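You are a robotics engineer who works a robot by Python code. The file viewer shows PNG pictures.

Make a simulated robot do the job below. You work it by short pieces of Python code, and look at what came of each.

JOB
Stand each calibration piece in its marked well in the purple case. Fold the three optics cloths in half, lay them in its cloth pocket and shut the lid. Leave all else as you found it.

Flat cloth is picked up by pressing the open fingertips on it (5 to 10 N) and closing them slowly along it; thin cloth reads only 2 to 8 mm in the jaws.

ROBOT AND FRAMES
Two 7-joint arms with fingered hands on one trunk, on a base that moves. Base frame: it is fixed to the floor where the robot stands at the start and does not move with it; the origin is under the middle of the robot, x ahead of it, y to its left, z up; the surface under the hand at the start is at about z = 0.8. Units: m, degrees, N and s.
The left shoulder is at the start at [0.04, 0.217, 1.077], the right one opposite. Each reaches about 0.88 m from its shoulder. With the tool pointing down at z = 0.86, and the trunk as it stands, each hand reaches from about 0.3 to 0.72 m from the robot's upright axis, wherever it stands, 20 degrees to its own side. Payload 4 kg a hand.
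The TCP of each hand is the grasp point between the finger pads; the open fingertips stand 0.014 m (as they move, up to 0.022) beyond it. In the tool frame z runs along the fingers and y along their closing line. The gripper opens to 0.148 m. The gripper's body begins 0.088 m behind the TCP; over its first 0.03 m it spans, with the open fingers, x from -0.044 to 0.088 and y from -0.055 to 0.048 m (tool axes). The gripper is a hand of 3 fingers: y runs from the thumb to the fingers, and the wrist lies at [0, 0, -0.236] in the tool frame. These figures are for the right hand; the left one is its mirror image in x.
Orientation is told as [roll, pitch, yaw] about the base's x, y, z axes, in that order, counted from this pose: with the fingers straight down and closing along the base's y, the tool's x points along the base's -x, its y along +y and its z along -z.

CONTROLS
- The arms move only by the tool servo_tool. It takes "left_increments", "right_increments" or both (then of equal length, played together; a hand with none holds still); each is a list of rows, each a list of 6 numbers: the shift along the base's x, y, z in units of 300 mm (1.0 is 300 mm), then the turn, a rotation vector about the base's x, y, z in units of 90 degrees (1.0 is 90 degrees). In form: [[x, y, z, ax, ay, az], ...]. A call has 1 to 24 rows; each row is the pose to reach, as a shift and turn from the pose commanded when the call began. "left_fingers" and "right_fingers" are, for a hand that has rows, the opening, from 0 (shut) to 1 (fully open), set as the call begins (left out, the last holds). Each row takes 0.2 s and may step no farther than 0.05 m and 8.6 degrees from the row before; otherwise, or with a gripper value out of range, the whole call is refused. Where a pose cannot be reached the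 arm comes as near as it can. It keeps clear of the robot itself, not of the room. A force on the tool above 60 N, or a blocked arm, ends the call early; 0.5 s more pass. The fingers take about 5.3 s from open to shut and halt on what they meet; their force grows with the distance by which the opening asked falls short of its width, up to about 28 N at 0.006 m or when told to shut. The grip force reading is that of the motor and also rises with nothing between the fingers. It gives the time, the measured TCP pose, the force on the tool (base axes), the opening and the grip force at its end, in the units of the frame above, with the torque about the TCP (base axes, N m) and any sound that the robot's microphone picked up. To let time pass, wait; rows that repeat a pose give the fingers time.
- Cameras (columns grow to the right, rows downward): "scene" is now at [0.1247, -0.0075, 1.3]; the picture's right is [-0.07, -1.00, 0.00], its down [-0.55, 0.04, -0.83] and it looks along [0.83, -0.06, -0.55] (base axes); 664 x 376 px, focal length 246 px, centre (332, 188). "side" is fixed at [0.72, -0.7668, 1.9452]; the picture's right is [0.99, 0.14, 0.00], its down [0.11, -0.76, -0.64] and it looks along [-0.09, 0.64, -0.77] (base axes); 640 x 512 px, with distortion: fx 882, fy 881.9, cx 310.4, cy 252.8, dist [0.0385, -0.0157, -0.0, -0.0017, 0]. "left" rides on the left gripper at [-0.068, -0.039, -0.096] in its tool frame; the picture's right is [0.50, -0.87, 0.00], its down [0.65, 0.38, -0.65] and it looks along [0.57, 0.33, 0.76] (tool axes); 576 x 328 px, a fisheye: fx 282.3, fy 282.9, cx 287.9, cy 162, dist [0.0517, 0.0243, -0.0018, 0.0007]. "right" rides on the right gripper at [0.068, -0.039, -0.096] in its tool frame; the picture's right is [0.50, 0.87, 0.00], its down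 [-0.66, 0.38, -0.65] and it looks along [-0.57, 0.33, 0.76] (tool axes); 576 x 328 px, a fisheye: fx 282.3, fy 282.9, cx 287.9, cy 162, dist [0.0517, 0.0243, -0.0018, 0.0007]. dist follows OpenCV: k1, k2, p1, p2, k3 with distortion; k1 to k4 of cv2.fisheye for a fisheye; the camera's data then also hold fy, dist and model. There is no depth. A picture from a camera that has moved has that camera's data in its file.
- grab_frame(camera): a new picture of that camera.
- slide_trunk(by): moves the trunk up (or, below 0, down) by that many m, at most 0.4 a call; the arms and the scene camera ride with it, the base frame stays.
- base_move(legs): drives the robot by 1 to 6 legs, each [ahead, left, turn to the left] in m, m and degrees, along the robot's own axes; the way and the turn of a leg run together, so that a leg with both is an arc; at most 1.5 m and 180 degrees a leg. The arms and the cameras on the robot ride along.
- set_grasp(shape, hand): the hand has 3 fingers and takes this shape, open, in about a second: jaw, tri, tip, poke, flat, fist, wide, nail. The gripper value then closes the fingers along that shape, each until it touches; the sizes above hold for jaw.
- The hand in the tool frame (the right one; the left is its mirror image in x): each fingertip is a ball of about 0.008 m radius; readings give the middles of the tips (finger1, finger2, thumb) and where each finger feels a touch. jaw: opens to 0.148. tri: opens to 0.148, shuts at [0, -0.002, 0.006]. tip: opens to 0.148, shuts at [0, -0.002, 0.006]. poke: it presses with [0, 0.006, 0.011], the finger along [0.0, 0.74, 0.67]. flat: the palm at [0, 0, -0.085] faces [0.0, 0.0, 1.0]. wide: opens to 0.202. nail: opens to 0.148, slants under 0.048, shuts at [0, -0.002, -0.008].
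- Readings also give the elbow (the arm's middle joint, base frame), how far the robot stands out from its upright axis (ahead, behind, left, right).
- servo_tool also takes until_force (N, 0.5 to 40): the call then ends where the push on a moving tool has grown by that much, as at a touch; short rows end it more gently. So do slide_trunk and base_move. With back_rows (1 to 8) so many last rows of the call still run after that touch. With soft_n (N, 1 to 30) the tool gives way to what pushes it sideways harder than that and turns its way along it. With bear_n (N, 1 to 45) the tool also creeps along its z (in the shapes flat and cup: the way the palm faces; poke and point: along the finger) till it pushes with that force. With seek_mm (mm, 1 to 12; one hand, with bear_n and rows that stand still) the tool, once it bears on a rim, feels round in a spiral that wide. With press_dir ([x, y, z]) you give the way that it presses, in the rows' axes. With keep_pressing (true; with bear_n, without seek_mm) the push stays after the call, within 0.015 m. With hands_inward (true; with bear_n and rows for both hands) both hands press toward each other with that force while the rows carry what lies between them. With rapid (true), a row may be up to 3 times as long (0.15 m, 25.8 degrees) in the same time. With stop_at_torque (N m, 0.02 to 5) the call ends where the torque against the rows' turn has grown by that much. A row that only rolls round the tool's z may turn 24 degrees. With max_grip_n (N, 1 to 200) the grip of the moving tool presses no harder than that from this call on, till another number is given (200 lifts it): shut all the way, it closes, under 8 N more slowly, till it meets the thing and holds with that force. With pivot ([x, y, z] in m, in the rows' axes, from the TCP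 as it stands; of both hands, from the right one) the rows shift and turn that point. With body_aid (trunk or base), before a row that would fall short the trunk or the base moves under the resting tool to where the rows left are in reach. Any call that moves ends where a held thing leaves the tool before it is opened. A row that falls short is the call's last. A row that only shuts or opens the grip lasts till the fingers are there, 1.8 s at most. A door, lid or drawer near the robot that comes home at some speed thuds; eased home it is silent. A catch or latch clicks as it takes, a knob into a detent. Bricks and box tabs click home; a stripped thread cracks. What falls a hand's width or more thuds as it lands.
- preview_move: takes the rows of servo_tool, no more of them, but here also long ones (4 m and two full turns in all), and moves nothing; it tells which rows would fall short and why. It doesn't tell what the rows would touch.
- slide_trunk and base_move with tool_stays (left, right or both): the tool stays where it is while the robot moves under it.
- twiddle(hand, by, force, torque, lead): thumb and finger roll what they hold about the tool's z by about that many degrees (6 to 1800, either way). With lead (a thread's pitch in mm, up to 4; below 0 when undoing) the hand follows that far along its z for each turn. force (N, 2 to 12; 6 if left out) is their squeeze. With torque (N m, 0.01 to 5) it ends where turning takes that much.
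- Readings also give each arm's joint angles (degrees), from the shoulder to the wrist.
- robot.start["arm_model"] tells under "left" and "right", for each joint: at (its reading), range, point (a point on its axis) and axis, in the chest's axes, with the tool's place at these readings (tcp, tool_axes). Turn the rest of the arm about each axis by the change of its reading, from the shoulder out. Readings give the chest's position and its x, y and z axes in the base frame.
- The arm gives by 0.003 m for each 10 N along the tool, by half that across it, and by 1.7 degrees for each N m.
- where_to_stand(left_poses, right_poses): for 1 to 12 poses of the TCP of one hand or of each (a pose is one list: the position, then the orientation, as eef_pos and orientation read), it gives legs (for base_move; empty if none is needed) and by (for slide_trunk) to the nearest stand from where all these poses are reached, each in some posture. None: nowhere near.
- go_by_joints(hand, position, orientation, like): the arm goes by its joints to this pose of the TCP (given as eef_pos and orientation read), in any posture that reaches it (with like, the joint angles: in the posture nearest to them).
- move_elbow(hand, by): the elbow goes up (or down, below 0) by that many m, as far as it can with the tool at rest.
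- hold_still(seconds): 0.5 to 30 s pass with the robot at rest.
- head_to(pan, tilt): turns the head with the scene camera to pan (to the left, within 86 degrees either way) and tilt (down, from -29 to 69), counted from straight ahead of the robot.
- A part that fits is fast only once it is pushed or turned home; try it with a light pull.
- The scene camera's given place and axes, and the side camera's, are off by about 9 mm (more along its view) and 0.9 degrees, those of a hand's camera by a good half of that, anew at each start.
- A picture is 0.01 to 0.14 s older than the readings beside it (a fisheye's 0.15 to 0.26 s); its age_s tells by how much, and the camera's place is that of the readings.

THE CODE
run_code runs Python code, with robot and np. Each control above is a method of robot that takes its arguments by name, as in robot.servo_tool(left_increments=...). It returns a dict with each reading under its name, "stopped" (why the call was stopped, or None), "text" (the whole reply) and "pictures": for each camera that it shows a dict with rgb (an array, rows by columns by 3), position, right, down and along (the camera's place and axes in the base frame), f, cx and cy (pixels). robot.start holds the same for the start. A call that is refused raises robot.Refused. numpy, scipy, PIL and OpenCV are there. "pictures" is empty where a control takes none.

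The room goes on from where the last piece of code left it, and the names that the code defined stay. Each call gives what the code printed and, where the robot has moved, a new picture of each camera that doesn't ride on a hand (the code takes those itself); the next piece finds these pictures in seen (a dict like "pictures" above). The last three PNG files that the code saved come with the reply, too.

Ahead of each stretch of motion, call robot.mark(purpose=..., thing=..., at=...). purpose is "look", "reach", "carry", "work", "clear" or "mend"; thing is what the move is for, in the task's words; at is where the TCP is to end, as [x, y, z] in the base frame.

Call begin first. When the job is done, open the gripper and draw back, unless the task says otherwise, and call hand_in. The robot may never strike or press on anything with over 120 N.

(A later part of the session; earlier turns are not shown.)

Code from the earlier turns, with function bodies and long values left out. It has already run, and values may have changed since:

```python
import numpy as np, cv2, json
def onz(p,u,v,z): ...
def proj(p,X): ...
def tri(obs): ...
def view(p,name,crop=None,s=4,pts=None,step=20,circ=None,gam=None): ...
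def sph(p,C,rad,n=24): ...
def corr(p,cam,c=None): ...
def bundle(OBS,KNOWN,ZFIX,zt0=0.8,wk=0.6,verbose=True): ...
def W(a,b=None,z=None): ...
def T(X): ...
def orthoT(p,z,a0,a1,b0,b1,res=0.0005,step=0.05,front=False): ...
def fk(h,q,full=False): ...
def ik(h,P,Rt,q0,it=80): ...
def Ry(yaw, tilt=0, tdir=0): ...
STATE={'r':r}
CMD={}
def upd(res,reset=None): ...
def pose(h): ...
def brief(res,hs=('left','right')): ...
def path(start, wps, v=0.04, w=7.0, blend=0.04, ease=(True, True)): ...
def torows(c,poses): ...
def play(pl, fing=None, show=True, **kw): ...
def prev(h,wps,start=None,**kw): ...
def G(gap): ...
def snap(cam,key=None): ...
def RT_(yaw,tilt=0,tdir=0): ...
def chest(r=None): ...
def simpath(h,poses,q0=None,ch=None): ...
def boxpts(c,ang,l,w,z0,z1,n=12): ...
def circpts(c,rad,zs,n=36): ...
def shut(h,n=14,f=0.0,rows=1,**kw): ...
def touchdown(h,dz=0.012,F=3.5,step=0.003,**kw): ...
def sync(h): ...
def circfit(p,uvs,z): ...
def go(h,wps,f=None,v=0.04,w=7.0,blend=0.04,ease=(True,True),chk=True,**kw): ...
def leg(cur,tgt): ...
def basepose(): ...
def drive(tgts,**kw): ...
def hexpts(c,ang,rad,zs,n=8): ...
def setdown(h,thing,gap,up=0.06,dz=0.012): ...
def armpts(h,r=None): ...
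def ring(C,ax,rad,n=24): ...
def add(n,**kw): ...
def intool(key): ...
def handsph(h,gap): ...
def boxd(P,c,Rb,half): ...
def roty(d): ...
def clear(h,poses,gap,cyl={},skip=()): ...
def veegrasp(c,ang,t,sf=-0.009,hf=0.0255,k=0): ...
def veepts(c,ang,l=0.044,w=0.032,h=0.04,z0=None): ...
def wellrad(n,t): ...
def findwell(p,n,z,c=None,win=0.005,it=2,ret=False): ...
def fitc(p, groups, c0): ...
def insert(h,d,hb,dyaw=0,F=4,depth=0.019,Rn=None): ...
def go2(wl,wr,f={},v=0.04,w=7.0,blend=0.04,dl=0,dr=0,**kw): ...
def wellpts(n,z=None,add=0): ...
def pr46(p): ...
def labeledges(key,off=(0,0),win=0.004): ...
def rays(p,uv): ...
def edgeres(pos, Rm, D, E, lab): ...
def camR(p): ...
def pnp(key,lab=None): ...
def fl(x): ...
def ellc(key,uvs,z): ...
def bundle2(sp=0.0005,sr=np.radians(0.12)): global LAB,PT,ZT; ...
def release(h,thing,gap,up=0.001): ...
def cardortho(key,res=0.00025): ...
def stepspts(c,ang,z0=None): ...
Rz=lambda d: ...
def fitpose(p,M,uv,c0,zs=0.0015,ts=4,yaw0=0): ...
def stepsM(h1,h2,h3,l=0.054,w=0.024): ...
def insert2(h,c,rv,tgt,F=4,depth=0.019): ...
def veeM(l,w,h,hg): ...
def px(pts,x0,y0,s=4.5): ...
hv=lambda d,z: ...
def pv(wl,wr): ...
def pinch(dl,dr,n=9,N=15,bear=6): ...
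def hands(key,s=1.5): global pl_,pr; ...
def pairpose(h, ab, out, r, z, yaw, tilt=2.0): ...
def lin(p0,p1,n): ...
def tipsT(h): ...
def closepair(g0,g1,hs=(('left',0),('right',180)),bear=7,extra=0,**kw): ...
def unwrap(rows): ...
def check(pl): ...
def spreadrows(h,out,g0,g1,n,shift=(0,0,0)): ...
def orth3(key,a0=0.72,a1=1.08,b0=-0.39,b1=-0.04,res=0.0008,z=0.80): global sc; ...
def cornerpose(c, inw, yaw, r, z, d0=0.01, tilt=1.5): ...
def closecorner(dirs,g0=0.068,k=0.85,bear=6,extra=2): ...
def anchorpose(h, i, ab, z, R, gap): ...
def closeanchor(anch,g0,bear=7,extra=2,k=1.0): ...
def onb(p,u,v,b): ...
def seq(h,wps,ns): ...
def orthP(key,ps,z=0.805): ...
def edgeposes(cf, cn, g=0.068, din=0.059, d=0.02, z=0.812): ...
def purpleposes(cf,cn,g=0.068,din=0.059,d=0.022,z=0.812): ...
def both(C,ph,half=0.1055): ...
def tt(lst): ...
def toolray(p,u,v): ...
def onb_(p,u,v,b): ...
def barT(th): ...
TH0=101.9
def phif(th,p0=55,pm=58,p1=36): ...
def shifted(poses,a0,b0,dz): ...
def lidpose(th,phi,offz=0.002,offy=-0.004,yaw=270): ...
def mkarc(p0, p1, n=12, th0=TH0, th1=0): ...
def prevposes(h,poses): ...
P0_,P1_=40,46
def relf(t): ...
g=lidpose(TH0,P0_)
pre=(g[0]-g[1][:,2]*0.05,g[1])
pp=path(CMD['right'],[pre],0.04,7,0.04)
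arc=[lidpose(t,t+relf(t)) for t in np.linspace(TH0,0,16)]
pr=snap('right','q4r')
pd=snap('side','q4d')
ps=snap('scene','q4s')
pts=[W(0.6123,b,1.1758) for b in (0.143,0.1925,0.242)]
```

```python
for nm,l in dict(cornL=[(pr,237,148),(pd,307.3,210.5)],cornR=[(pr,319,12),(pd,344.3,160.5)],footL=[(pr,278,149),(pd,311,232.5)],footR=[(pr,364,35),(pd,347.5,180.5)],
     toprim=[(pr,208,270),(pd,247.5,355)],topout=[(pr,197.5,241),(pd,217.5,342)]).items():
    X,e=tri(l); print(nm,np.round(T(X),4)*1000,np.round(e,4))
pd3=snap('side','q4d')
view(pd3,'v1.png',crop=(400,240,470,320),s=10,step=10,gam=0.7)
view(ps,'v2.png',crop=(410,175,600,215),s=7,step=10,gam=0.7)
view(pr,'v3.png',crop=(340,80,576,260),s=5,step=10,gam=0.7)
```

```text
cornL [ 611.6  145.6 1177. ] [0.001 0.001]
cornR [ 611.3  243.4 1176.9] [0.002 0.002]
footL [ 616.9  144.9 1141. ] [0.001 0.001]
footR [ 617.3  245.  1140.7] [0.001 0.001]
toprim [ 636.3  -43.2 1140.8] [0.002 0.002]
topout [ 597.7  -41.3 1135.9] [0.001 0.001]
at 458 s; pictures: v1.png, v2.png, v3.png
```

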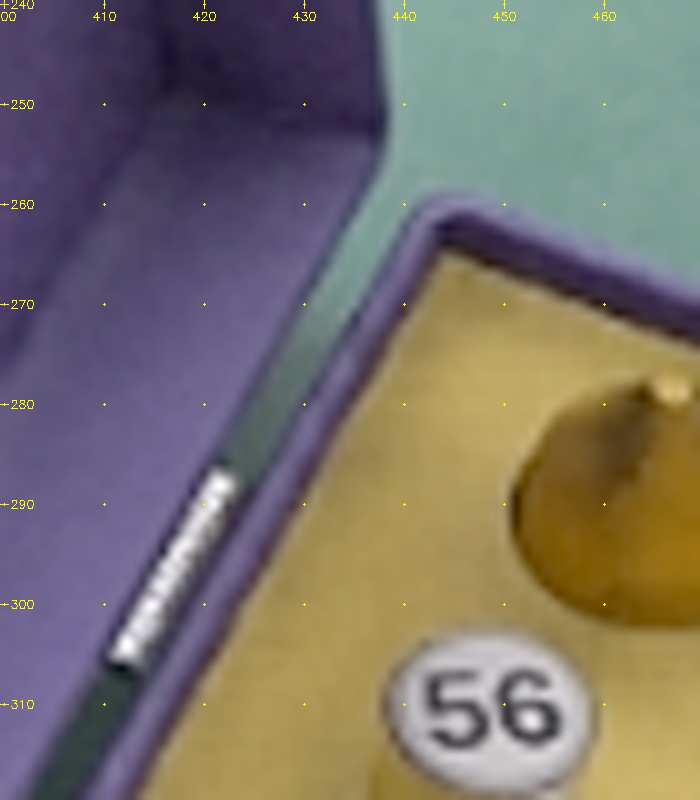

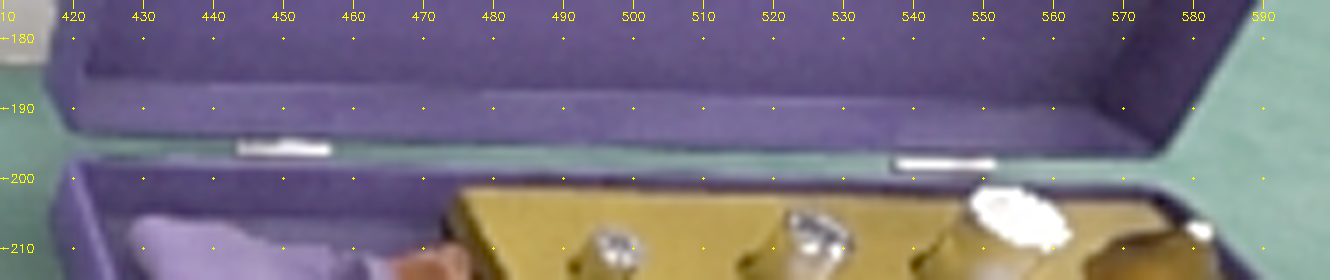

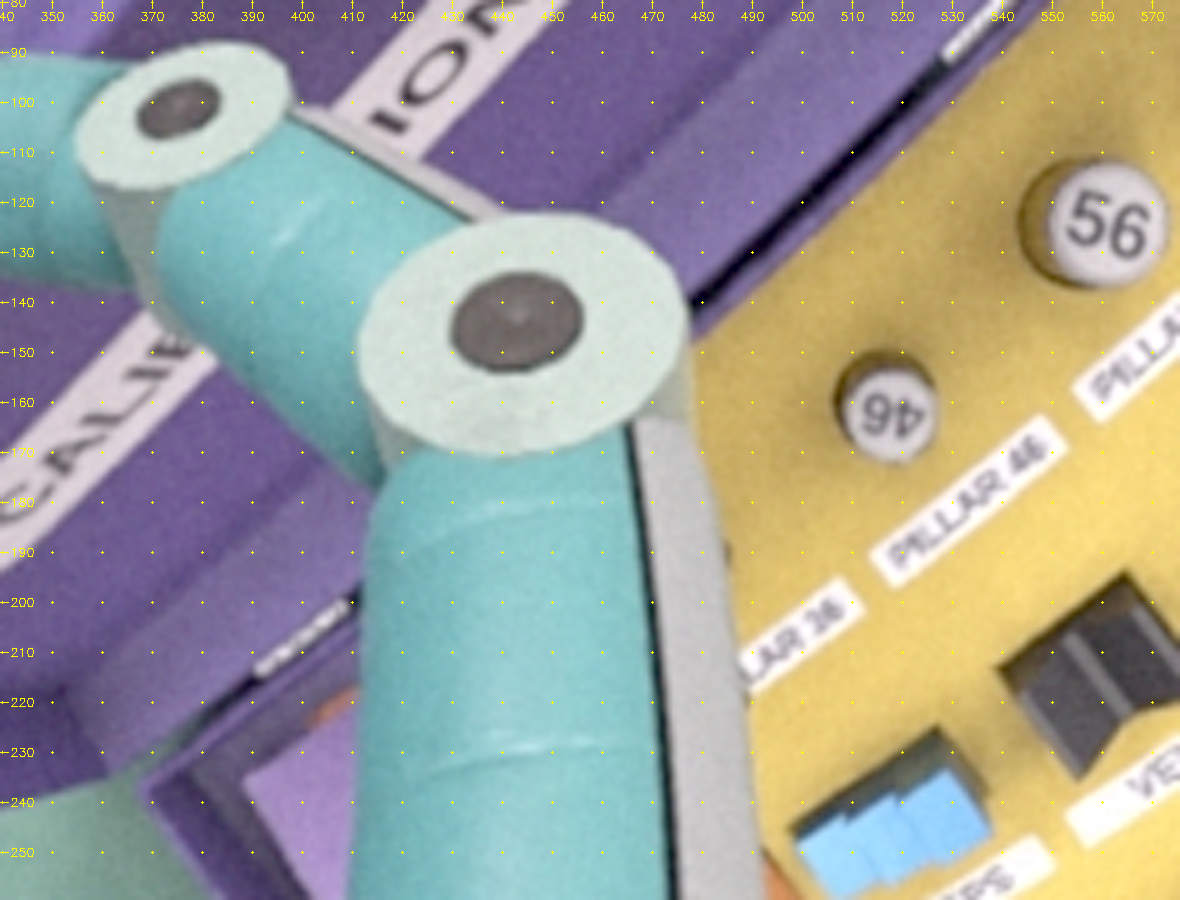

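```python
for nm,l in dict(p1=[(pr,391,213.5),(pd,327.5,455.5),(ps,443.5,195.7)],p2=[(pr,408.5,201),(pd,340.5,432),(ps,456.7,195.9)],p3=[(pr,529,91),(pd,412,305.7),(ps,537.5,197.7)],p4=[(pd,422.3,287),(ps,552,198)]).items():
    X,e=tri(l); print(nm,np.round(T(X),4)*1000,np.round(e,4))
    X,e=tri(l[-2:]); print('   fixed only',np.round(T(X),4)*1000,np.round(e,4))
```

```text
p1 [702.5  28.9 838.6] [0.002 0.003 0.001]
   fixed only [705.4  27.4 841.6] [0.001 0.001]
p2 [703.4  69.1 839.4] [0.001 0.002 0.001]
   fixed only [705.2  67.6 841.8] [0.001 0.001]
p3 [703.3 318.2 837.9] [0.001 0.002 0.003]
   fixed only [705.8 313.5 842.3] [0.002 0.002]
p4 [705.9 355.8 842.4] [0.001 0.001]
   fixed only [705.9 355.8 842.4] [0.001 0.001]
at 458 s; pictures: none, as the robot has not moved
```

```python
HA,HZ,HB=0.704,0.839,0.194
TH0=102.0
v=np.array([0.6115-HA,1.1765-HZ]); t=np.radians(TH0)
BR=v@[np.cos(t),np.sin(t)]; BO=v@[-np.sin(t),np.cos(t)]
print(BR,BO,barT(TH0),barT(0))
g=lidpose(TH0,P0_)
robot.mark(purpose='reach',thing='lid of the purple case',at=list(map(float,g[0])))
P,R=CMD['right']
ss=[0.25,0.55,0.8,0.94,1.0]
play({'right':[(P+(g[0]-P)*s,g[1]) for s in ss]},{'right':G(0.036)})
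pr=snap('right','q5r')
print([np.round(proj(pr,W(0.6115,b,1.1765)),1) for b in (0.16,0.194,0.22)])
view(pr,'v1.png',crop=(140,0,420,280),s=4,step=20,gam=0.8)
```

```text
0.3493566466483023 0.02030845741688314 [0.612 0.194 1.177] [1.053 0.194 0.859]
t 459.5 stopped: None base [1.1895, -0.7477, 160.8] chest z 1.1551
  right T [0.615 0.196 1.174] ori [-50.1, -0.1, -109.3] F [-0.6, 0.8, 1.8] M [-0.18, -0.32, 0.09] gap 0.0358 grip 0.0
    q [110.6, 44.9, -97.2, 40.1, -99.4, 65.4, -23.7] elbow T [1.064 0.143 1.251] tips [[0.0227, 0.0133, 0.0056], [-0.022, 0.0131, 0.0063], [-0.0006, -0.0262, 0.0059]]
  > right joints allow a turn about the tool's z of: [200.0, -150.0]
[array([[236.8, 194. ]]), array([[268.6, 147.8]]), array([[301. , 101.3]])]
at 460 s; pictures: scene, side, v1.png
```

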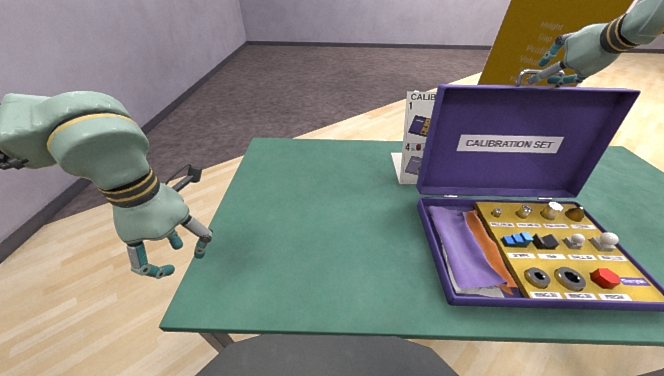

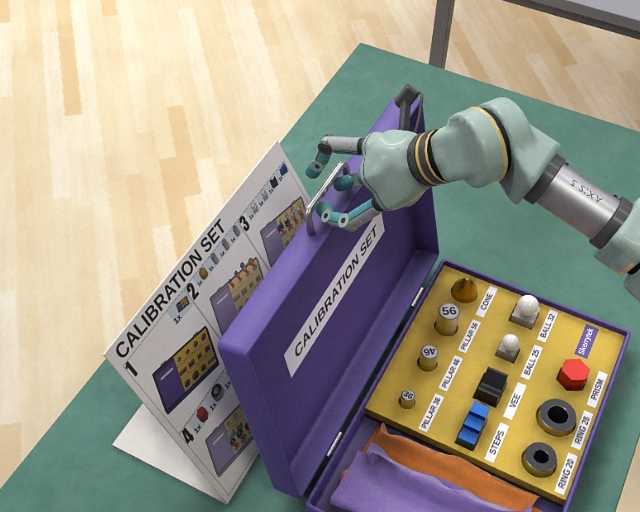

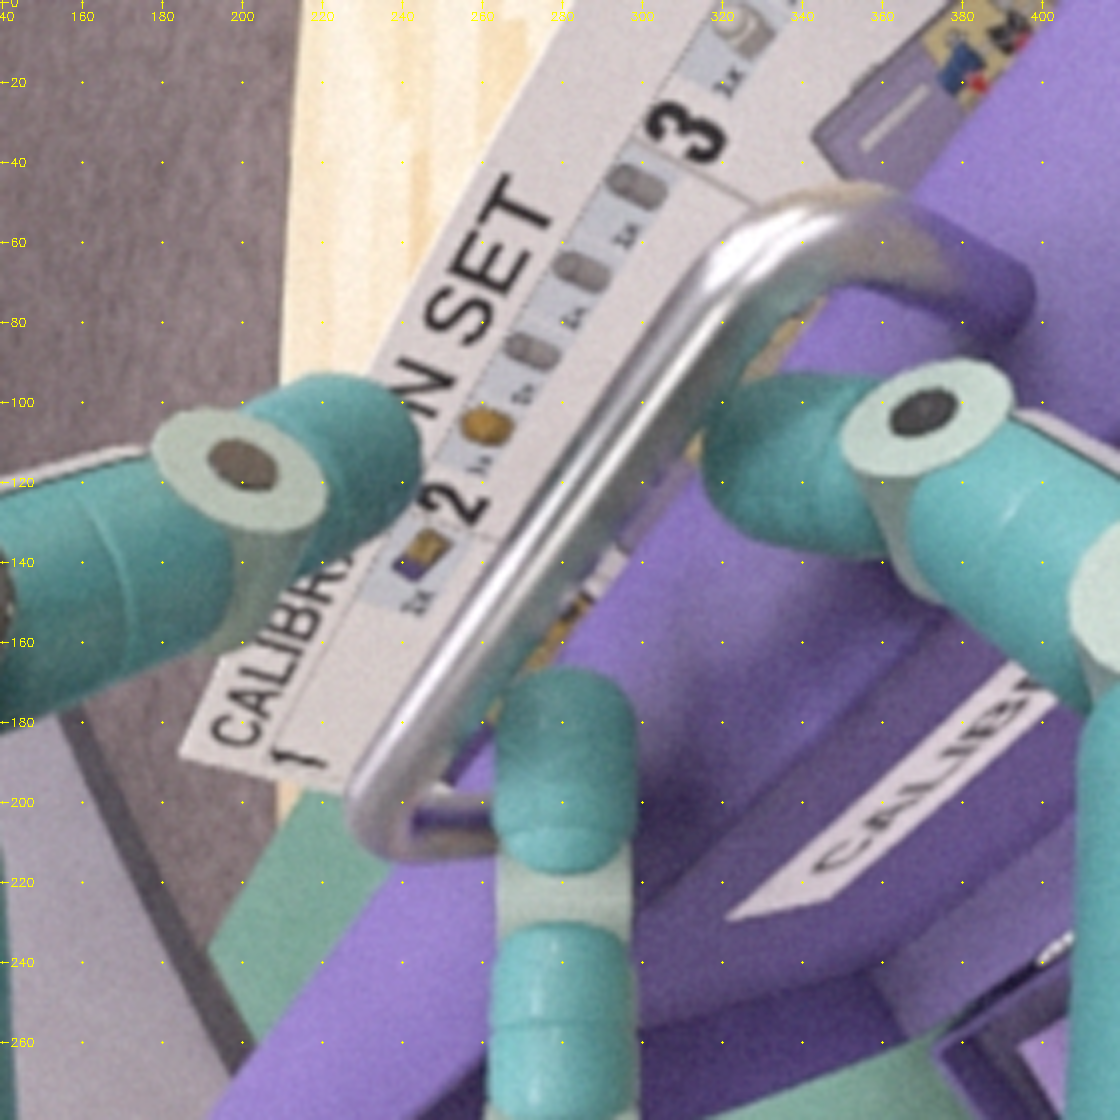

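```python
robot.mark(purpose='work',thing='lid of the purple case',at=list(map(float,lidpose(0,P1_)[0])))
play({'right':[CMD['right']]},{'right':0.0},max_grip_n=16)
print(STATE['r']['text'][:1500])
pr=snap('right','q6r')
view(pr,'v1.png',crop=(140,0,420,280),s=4,step=20,gam=0.8)
```

```text
t 462.5 stopped: None base [1.1895, -0.7477, 160.8] chest z 1.155
  right T [0.616 0.196 1.173] ori [-49.9, -0.2, -109.3] F [-0.3, -0.9, -1.6] M [-0.15, -0.38, 0.03] gap 0.0058 grip 15.7
    q [110.9, 45.5, -97.4, 41.3, -99.7, 65.5, -22.9] elbow T [1.067 0.147 1.251] tips [[0.0053, 0.0056, 0.0052], [-0.0051, 0.0065, 0.0047], [0.0004, -0.0106, 0.0055]]
  > left_mean force: [0.04, -0.21, -0.05]
  > right_mean force: [-0.56, 0.35, 1.66]
  > right_touch: [[0.0046, 0.0034, 0.0046], [-0.0036, 0.0043, 0.0042], [-0.0005, -0.0068, 0.0025]]
  > right joints allow a turn about the tool's z of: [200.0, -150.0]
time: 462.5
left_eef_pos: [0.7638, -0.8807, 0.9804]
left_orientation: [0.2, -0.1, 170.7]
left_wrist_force: [0.1, 0.1, -0.3]
left_mean force: [0.04, -0.21, -0.05]
left_wrist_torque: [0.03, 0.03, 0.03]
left_finger_gap: 0.0397
left_gripper_force: 0.2
left_shape: jaw
left_fingertips: [[-0.0241, 0.0136, 0.0055], [0.0242, 0.0142, 0.0062], [0.0005, -0.0272, 0.0064]]
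left_joint angles: [128.8, 56.4, -125.2, 133.2, -102.7, 89.7, -37.8]
left_elbow: [0.81, -1.153, 1.282]
right_eef_pos: [0.646, -0.0204, 1.1731]
right_orientation: [-49.9, -0.2, -109.3]
right_wrist_force: [-0.3, -0.9, -1.6]
right_mean force: [-0.56, 0.35, 1.66]
right_wrist_torque: [-0.15, -0.38, 0.03]
right_finger_gap: 0.0058
right_gripper_force: 15.7
right_shape: jaw
right_fingertips: [[0.0053, 0.0056, 0.0052], [-0.0051, 0.0065, 0.0047], [0.0004, -0.0106, 0.0055]]
right_touch: [[0.0046, 0.0034, 0.0046], [-0.0036, 0.0043, 0.0042], [-0.0005, -0.0068, 0.0025]]
right_joint angles: [110.9, 45.5, -97.4, 41.3, -99.7, 65.5, -22.9]
right_elbow: [1.055, -0.218, 1.251]
right joints allow a turn about the tool's z of: [200.0, -150.0]
trunk travel left (down, up): [-0.327, 0.179]
robot x, y, heading: [1.1895, -0.7477, 160.8]
stands out: [0.77, 0.28, 0.58, 0.6]
chest position: [1.1832, -0.7442, 1.155]
chest axes: [[-0.9444, 0.3287, -0.0055], [-0.3287, -0.9444, 0.0013], [-0.0048, 0.003, 1.0]]
head pan, tilt: [-0.1, 41.9]
at 462 s; pictures: scene, side, v1.png
```

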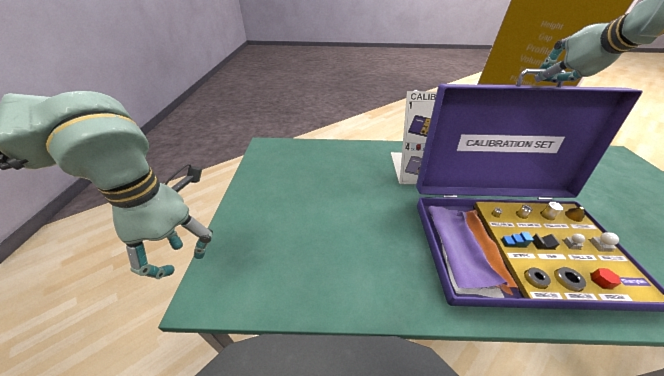

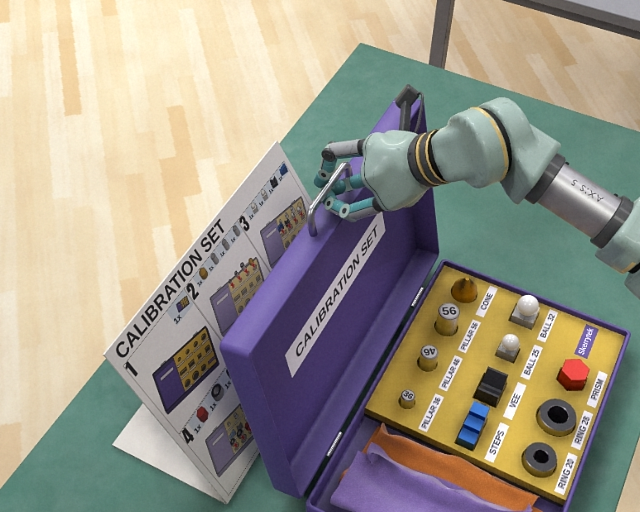

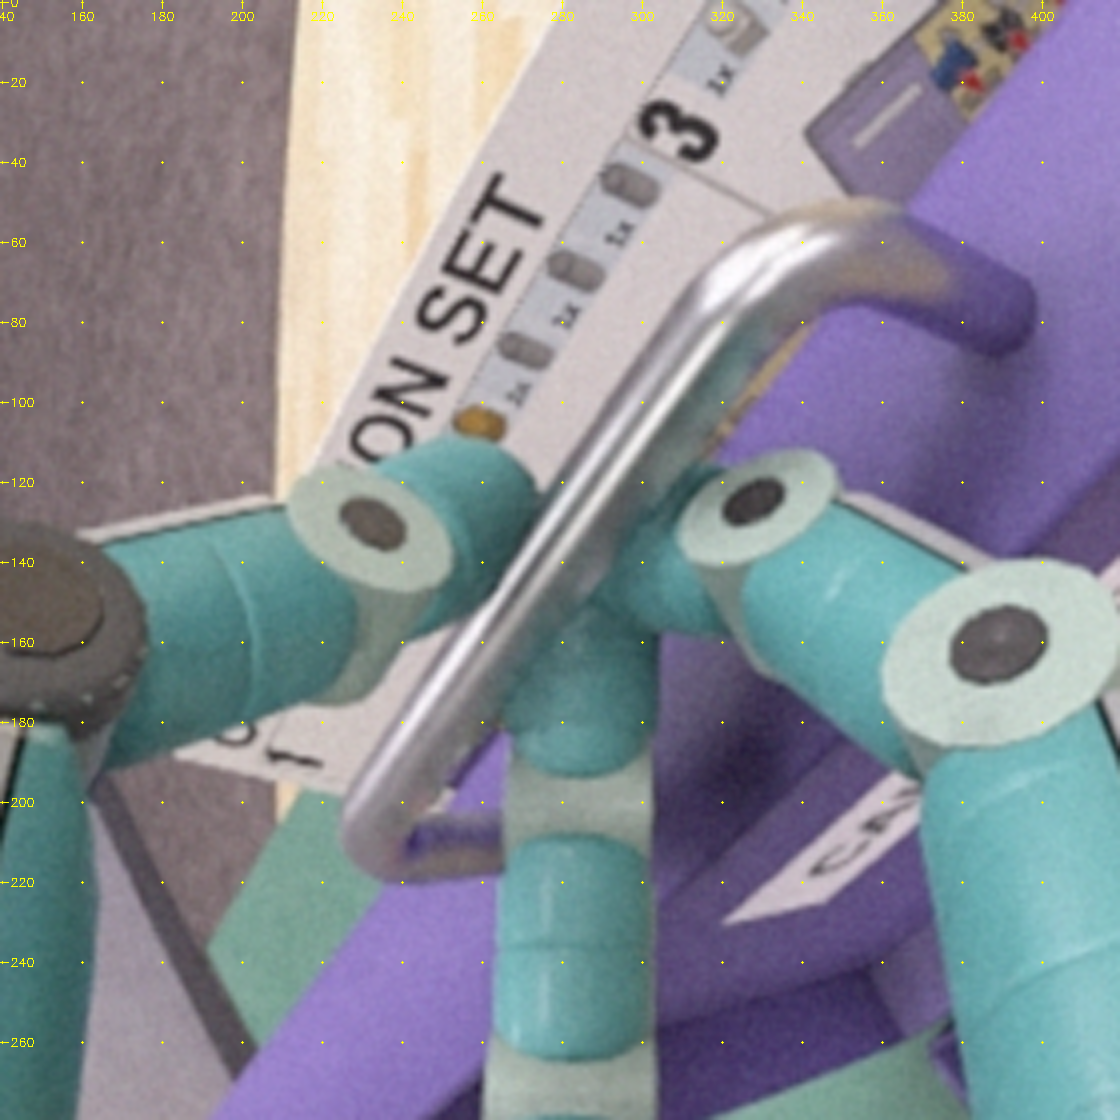

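```python
OZ,OY=-0.002,-0.0022
P,R=pose('right')
B=T(P+R[:,2]*OZ+R[:,1]*OY); v=np.array([B[0]-HA,B[2]-HZ]); rad=np.linalg.norm(v)
thb=np.degrees(np.arctan2(v[1],v[0])); BO=0.0203; BR=np.sqrt(rad**2-BO**2); th1=thb-np.degrees(np.arctan2(BO,BR)); HB=0.194
print(B,rad,th1)
def LP(t): return lidpose(t,t+relf(t),OZ,OY)
print(T(LP(th1)[0]),T(CMD['right'][0]))
ths=th1-np.cumsum([1.2,2.5,3.8,4.5,4.5,4.5,4.5,4.5,4.5,4.5,4.0,3.0])
print(ths)
pl={'right':[LP(t) for t in ths]}
check(pl)
play(pl)
pr=snap('right','q7r')
view(pr,'v1.png',crop=(140,0,420,280),s=3,step=20,gam=0.8)
```

```text
[0.616 0.196 1.176] 0.34840207502186665 101.31235103121625
[0.616 0.194 1.173] [0.616 0.194 1.175]
[100.112  97.612  93.812  89.312  84.812  80.312  75.812  71.312  66.812  62.312  58.312  55.312]
t 465.4 stopped: None base [1.1894, -0.7477, 160.8] chest z 1.155
  right T [0.885 0.196 1.133] ori [-25.8, 0.0, -109.5] F [-9.8, 2.5, -14.6] M [-0.1, -0.15, 0.04] gap 0.0054 grip 15.8
    q [138.2, 76.2, -112.4, 96.2, -119.6, 107.6, -15.2] elbow T [1.243 0.257 1.233] tips [[0.0057, 0.0043, 0.0047], [-0.0058, 0.004, 0.0058], [0.0, -0.0106, 0.0045]]
  > right_touch: [[0.0053, 0.0018, 0.0018], [-0.0053, 0.0019, 0.0014], [0.0002, -0.0061, -0.0008]]
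  > right joints allow a turn about the tool's z of: [190.0, -160.0]
at 465 s; pictures: scene, side, v1.png
```

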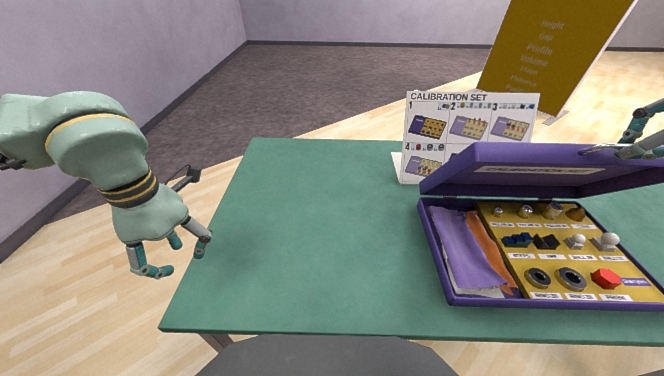

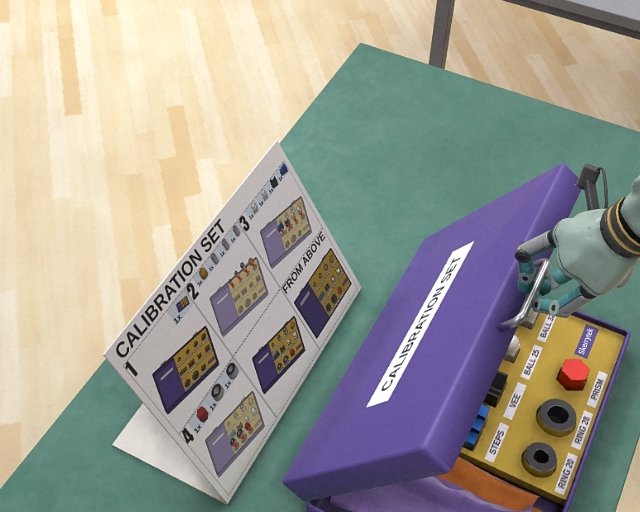

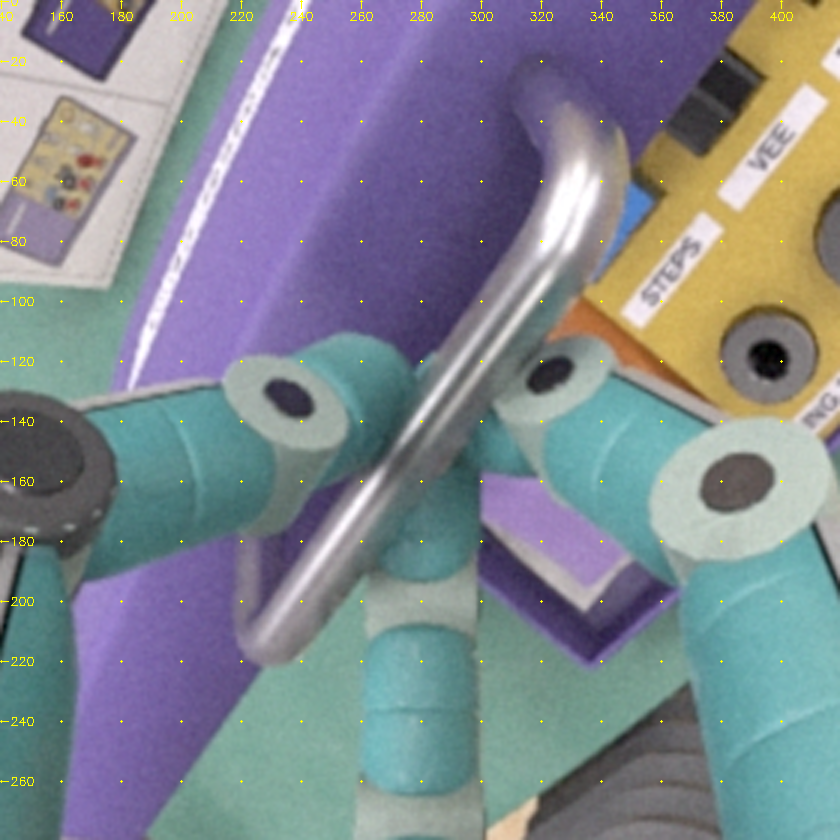

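```python
def FT():
    F=np.array(STATE['r']['right_wrist_force']); return T(F)-T(np.zeros(3))
BR0=BR
ths=55.312-np.cumsum([1.5,3.0,4.0,4.5,4.5,4.5,4.5,4.0,3.0,1.8])
drs=[0.003,0.0048]+[0.005]*8
po=[]
for t,d in zip(ths,drs):
    BR=BR0-d; po.append(LP(t))
print(ths)
pl={'right':po}
check(pl); play(pl)
F=FT(); a=np.radians(ths[-1]+3.3); print(F,'radial',F[0]*np.cos(a)+F[2]*np.sin(a),'tang(up)',-F[0]*np.sin(a)+F[2]*np.cos(a), T(CMD['right'][0]))
pr=snap('right','q8r')
view(pr,'v1.png',crop=(140,0,420,280),s=3,step=20,gam=0.8)
```

```text
[53.812 50.812 46.812 42.312 37.812 33.312 28.812 24.812 21.812 20.012]
t 467.8 stopped: None base [1.1895, -0.7477, 160.8] chest z 1.1561
  right T [1.02  0.196 0.978] ori [-29.6, 0.1, -109.7] F [-6.4, 1.3, -2.6] M [-0.08, -0.24, 0.02] gap 0.0051 grip 15.7
    q [139.5, 111.1, -117.6, 128.4, -134.9, 105.8, -13.8] elbow T [1.385 0.259 1.067] tips [[0.0046, 0.0015, 0.0055], [-0.0059, 0.0015, 0.0047], [-0.0003, -0.0085, 0.0043]]
  > right_touch: [-, -, [0.0004, -0.0058, -0.0005]]
  > right joints allow a turn about the tool's z of: [200.0, -170.0]
[-6.467 -0.911 -2.6  ] radial -6.967841631896858 tang(up) 0.17143395097589753 [1.02  0.194 0.973]
at 468 s; pictures: scene, side, v1.png
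```

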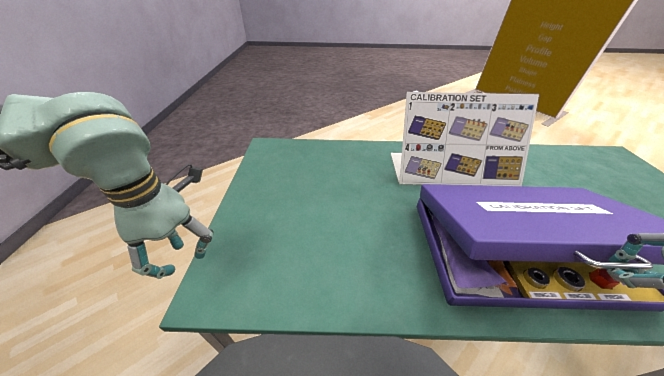

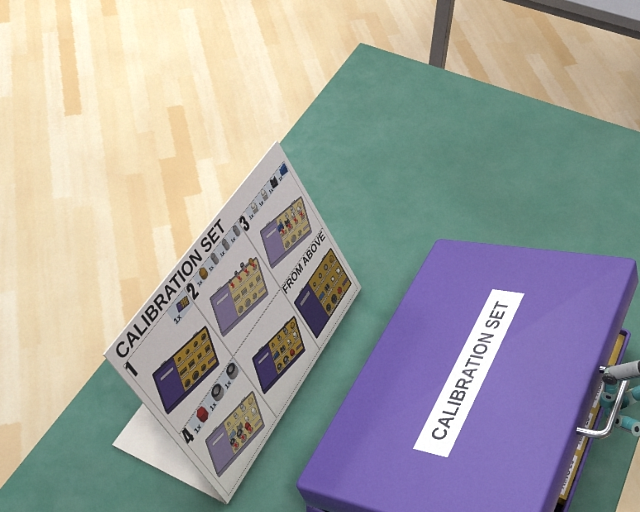

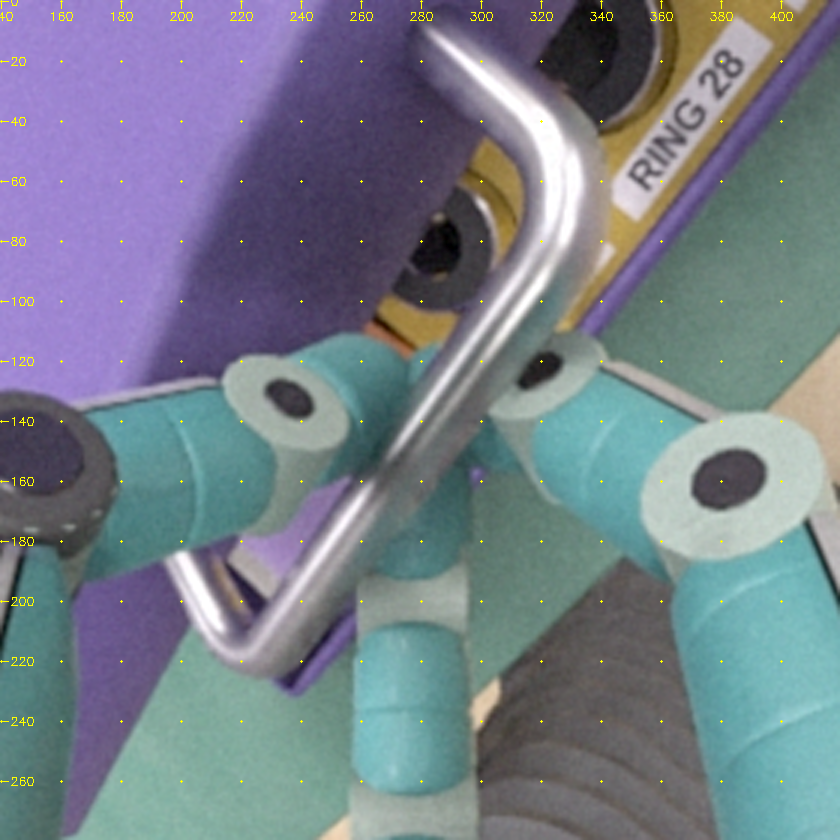

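```python
BR=BR0-0.0062
ths=20.0-np.cumsum([1.5,2.8,3.5,3.5,2.8,1.8,1.1])
pl={'right':[LP(t) for t in ths]}
fin=[LP(t) for t in np.arange(2.3,-3.0,-0.6)]
print(ths); print(prevposes('right',pl['right']+fin))
check(pl); play(pl)
F=FT(); a=np.radians(ths[-1]+3.3); print(F,'radial',F[0]*np.cos(a)+F[2]*np.sin(a),'tang(up)',-F[0]*np.sin(a)+F[2]*np.cos(a), T(CMD['right'][0]))
pr=snap('right','q9r'); ps=snap('scene','q9s')
view(pr,'v1.png',crop=(100,0,420,280),s=3,step=20,gam=0.8)
view(ps,'v2.png',crop=(400,180,664,330),s=4,step=20,gam=0.8)
```

```text
[18.5 15.7 12.2  8.7  5.9  4.1  3. ]
every row is in reach
right fingertips at the last pose, as now bent (base frame): [[1.051, -0.159, 0.836], [1.047, -0.17, 0.836], [1.043, -0.162, 0.845]]
t 469.8 stopped: None base [1.1895, -0.7477, 160.8] chest z 1.1559
  right T [1.047 0.195 0.876] ori [-41.0, 0.0, -109.7] F [-0.4, 0.1, -0.3] M [-0.16, -0.32, 0.08] gap 0.0019 grip 16.1
    q [137.8, 133.2, -128.4, 131.7, -140.9, 81.7, -17.8] elbow T [1.47  0.192 0.972] tips [[0.005, 0.002, 0.0058], [-0.0059, 0.0018, 0.0066], [0.0, -0.008, 0.0034]]
  > right joints allow a turn about the tool's z of: [210.0, -230.0]
[-0.41  -0.039 -0.3  ] radial -0.44087892665653355 tang(up) -0.2531492342106712 [1.044 0.194 0.874]
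at 470 s; pictures: scene, side, v1.png, v2.png
```

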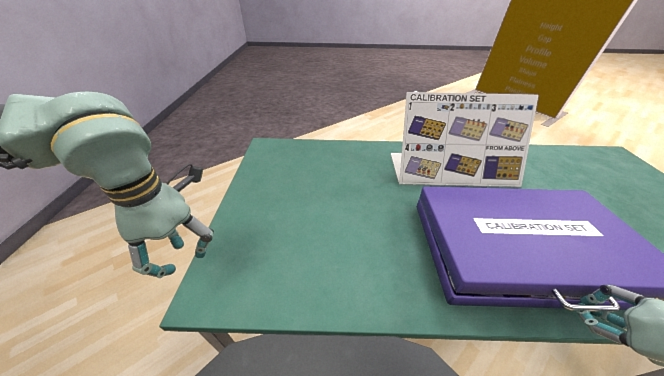

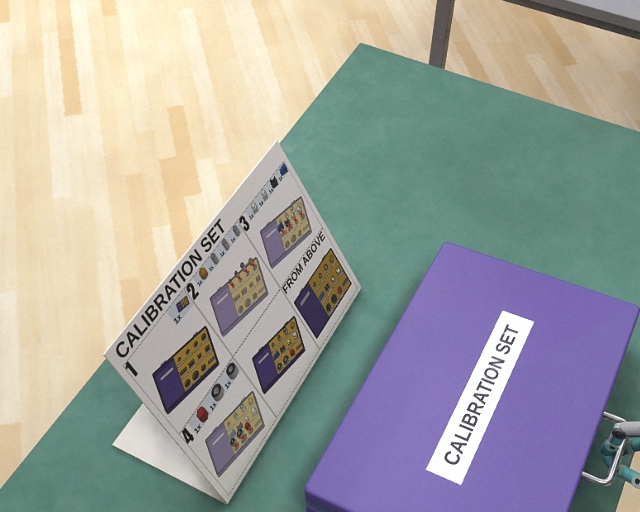

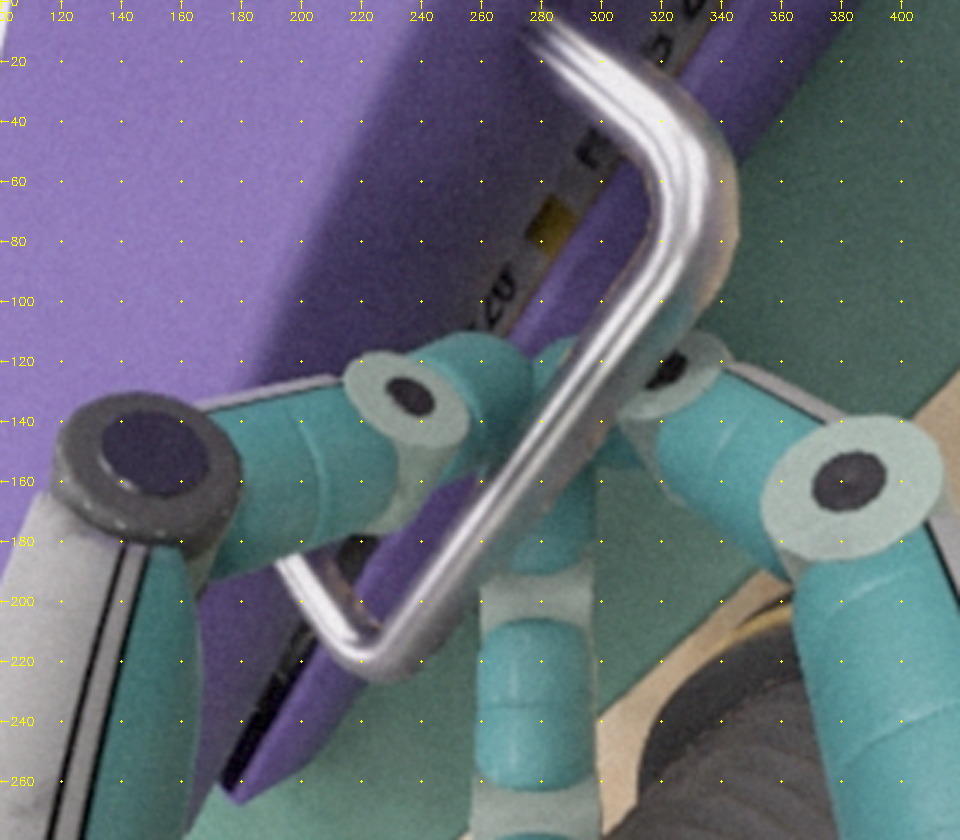

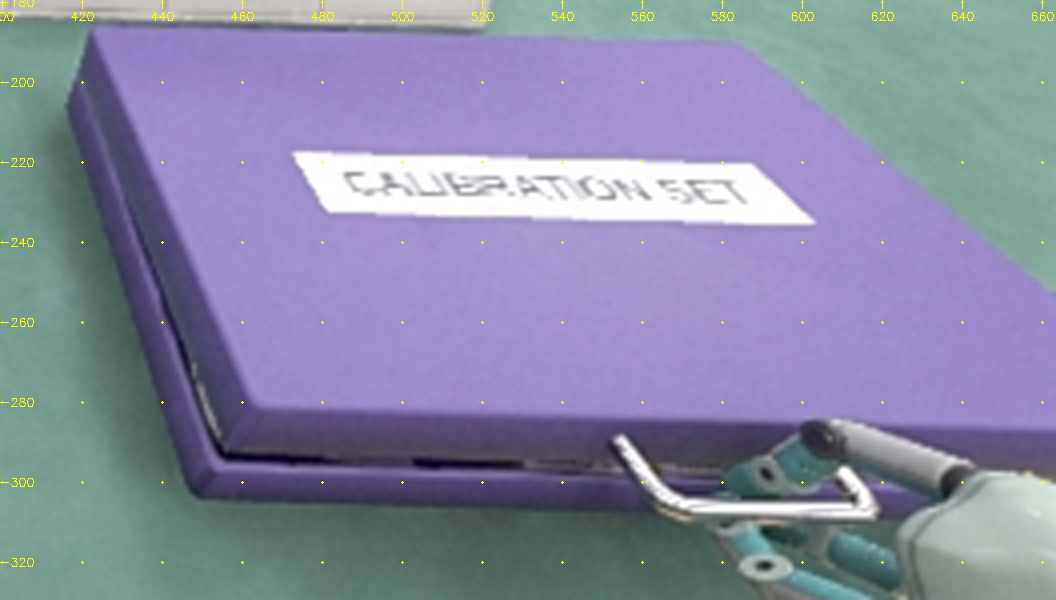

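```python
fin=[lidpose(t,3+relf(3),OZ,OY) for t in np.arange(2.4,-3.1,-0.6)]
play({'right':fin},until_force=6)
print(STATE['r']['stopped'],[l for l in STATE['r']['text'].split('\n') if 'sound' in l or 'touch' in l], FT())
pr=snap('right','q10r'); ps=snap('scene','q10s')
view(pr,'v1.png',crop=(100,0,420,280),s=3,step=20,gam=0.8)
view(ps,'v2.png',crop=(400,180,664,330),s=4,step=20,gam=0.8)
```

```text
t 472.8 stopped: stopped in row 10 (right hand): the held thing left the tool; the commanded pose is now the measured one base [1.1895, -0.7477, 160.8] chest z 1.1558
  right T [1.048 0.195 0.841] ori [-40.9, 0.0, -109.7] F [-0.8, 0.6, 2.3] M [-0.17, -0.32, 0.08] gap 0.0026 grip 3.0
    q [135.0, 133.8, -133.8, 129.1, -141.4, 72.5, -15.1] elbow T [1.48  0.188 0.974] tips [[0.006, 0.0025, 0.0059], [-0.0065, 0.0017, 0.0066], [-0.0001, -0.0112, 0.0051]]
  > right joints allow a turn about the tool's z of: [210.0, -230.0]
  > stopped in row 10 (right hand): the held thing left the tool; the commanded pose is now the measured one
stopped in row 10 (right hand): the held thing left the tool; the commanded pose is now the measured one [] [-0.954  0.299  2.3  ]
at 473 s; pictures: scene, side, v1.png, v2.png
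```

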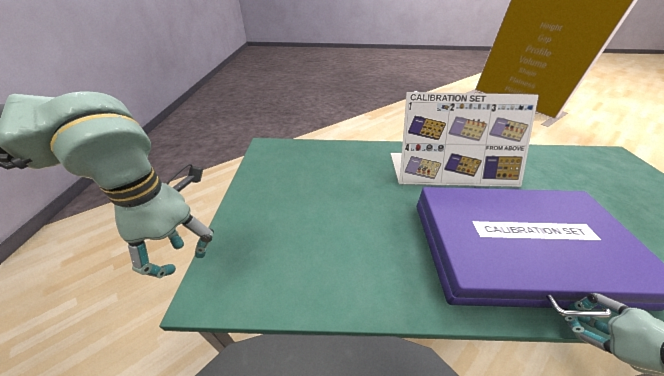

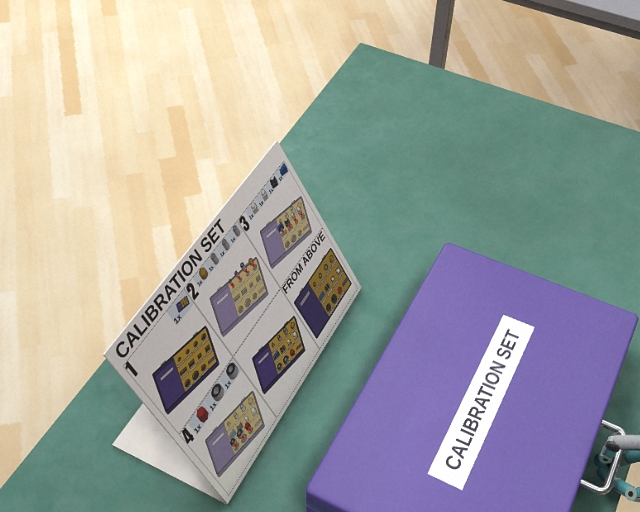

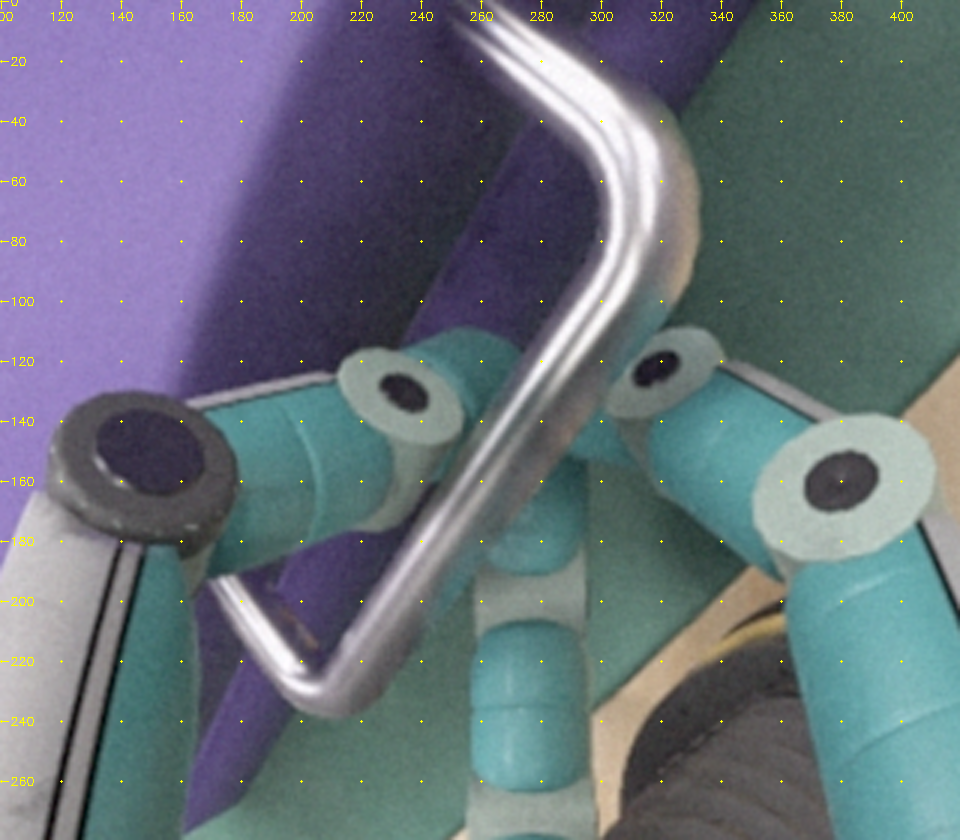

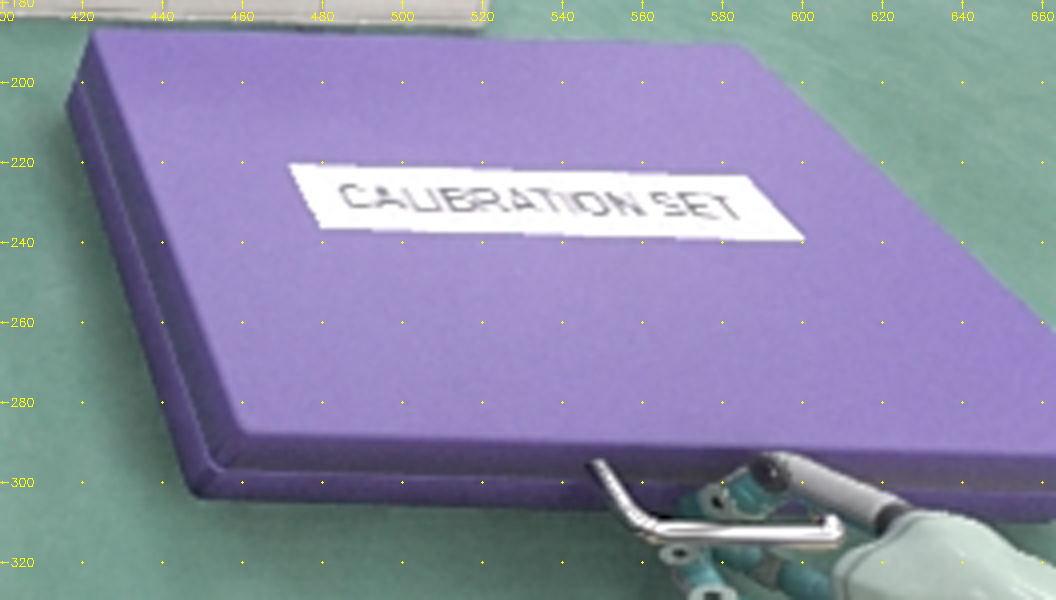

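```python
pd=snap('side','q10d')
for nm,l in dict(cornL=[(ps,562.5,313.5),(pd,608.5,492),(pr,203,238)],topBR=[(ps,585,190.5),(pd,447,243)],topBL=[(ps,422.5,187),(pd,307,492)]).items():
    X,e=tri(l); print(nm,np.round(T(X),4)*1000,np.round(e,4))
view(pd,'v1.png',crop=(560,290,640,512),s=5,step=10,gam=0.8)
view(pr,'v2.png',s=2,crop=(0,0,576,328),step=40,gam=0.6)
S=handsph('right',0.02); print(np.array(S).shape, np.array(S)[:16])
```

```text
cornL [1054.2  143.3  863.6] [0.001 0.003 0.003]
topBR [714.6 423.6 883.8] [0.001 0.001]
topBL [714.3 -48.9 883.4] [0.001 0.001]
(50, 4) [[ 0.016  0.009  0.006  0.009]
 [ 0.019  0.011  0.002  0.009]
 [ 0.023  0.013 -0.002  0.01 ]
 [ 0.027  0.016 -0.005  0.01 ]
 [ 0.031  0.018 -0.009  0.011]
 [ 0.034  0.019 -0.017  0.011]
 [ 0.037  0.021 -0.024  0.012]
 [ 0.04   0.023 -0.032  0.013]
 [ 0.043  0.025 -0.04   0.013]
 [ 0.04   0.023 -0.052  0.013]
 [ 0.038  0.022 -0.065  0.013]
 [ 0.035  0.02  -0.077  0.012]
 [ 0.029  0.017 -0.102  0.019]
 [-0.016  0.009  0.006  0.009]
 [-0.019  0.011  0.002  0.009]
 [-0.023  0.013 -0.002  0.01 ]]
at 473 s; pictures: v1.png, v2.png
```

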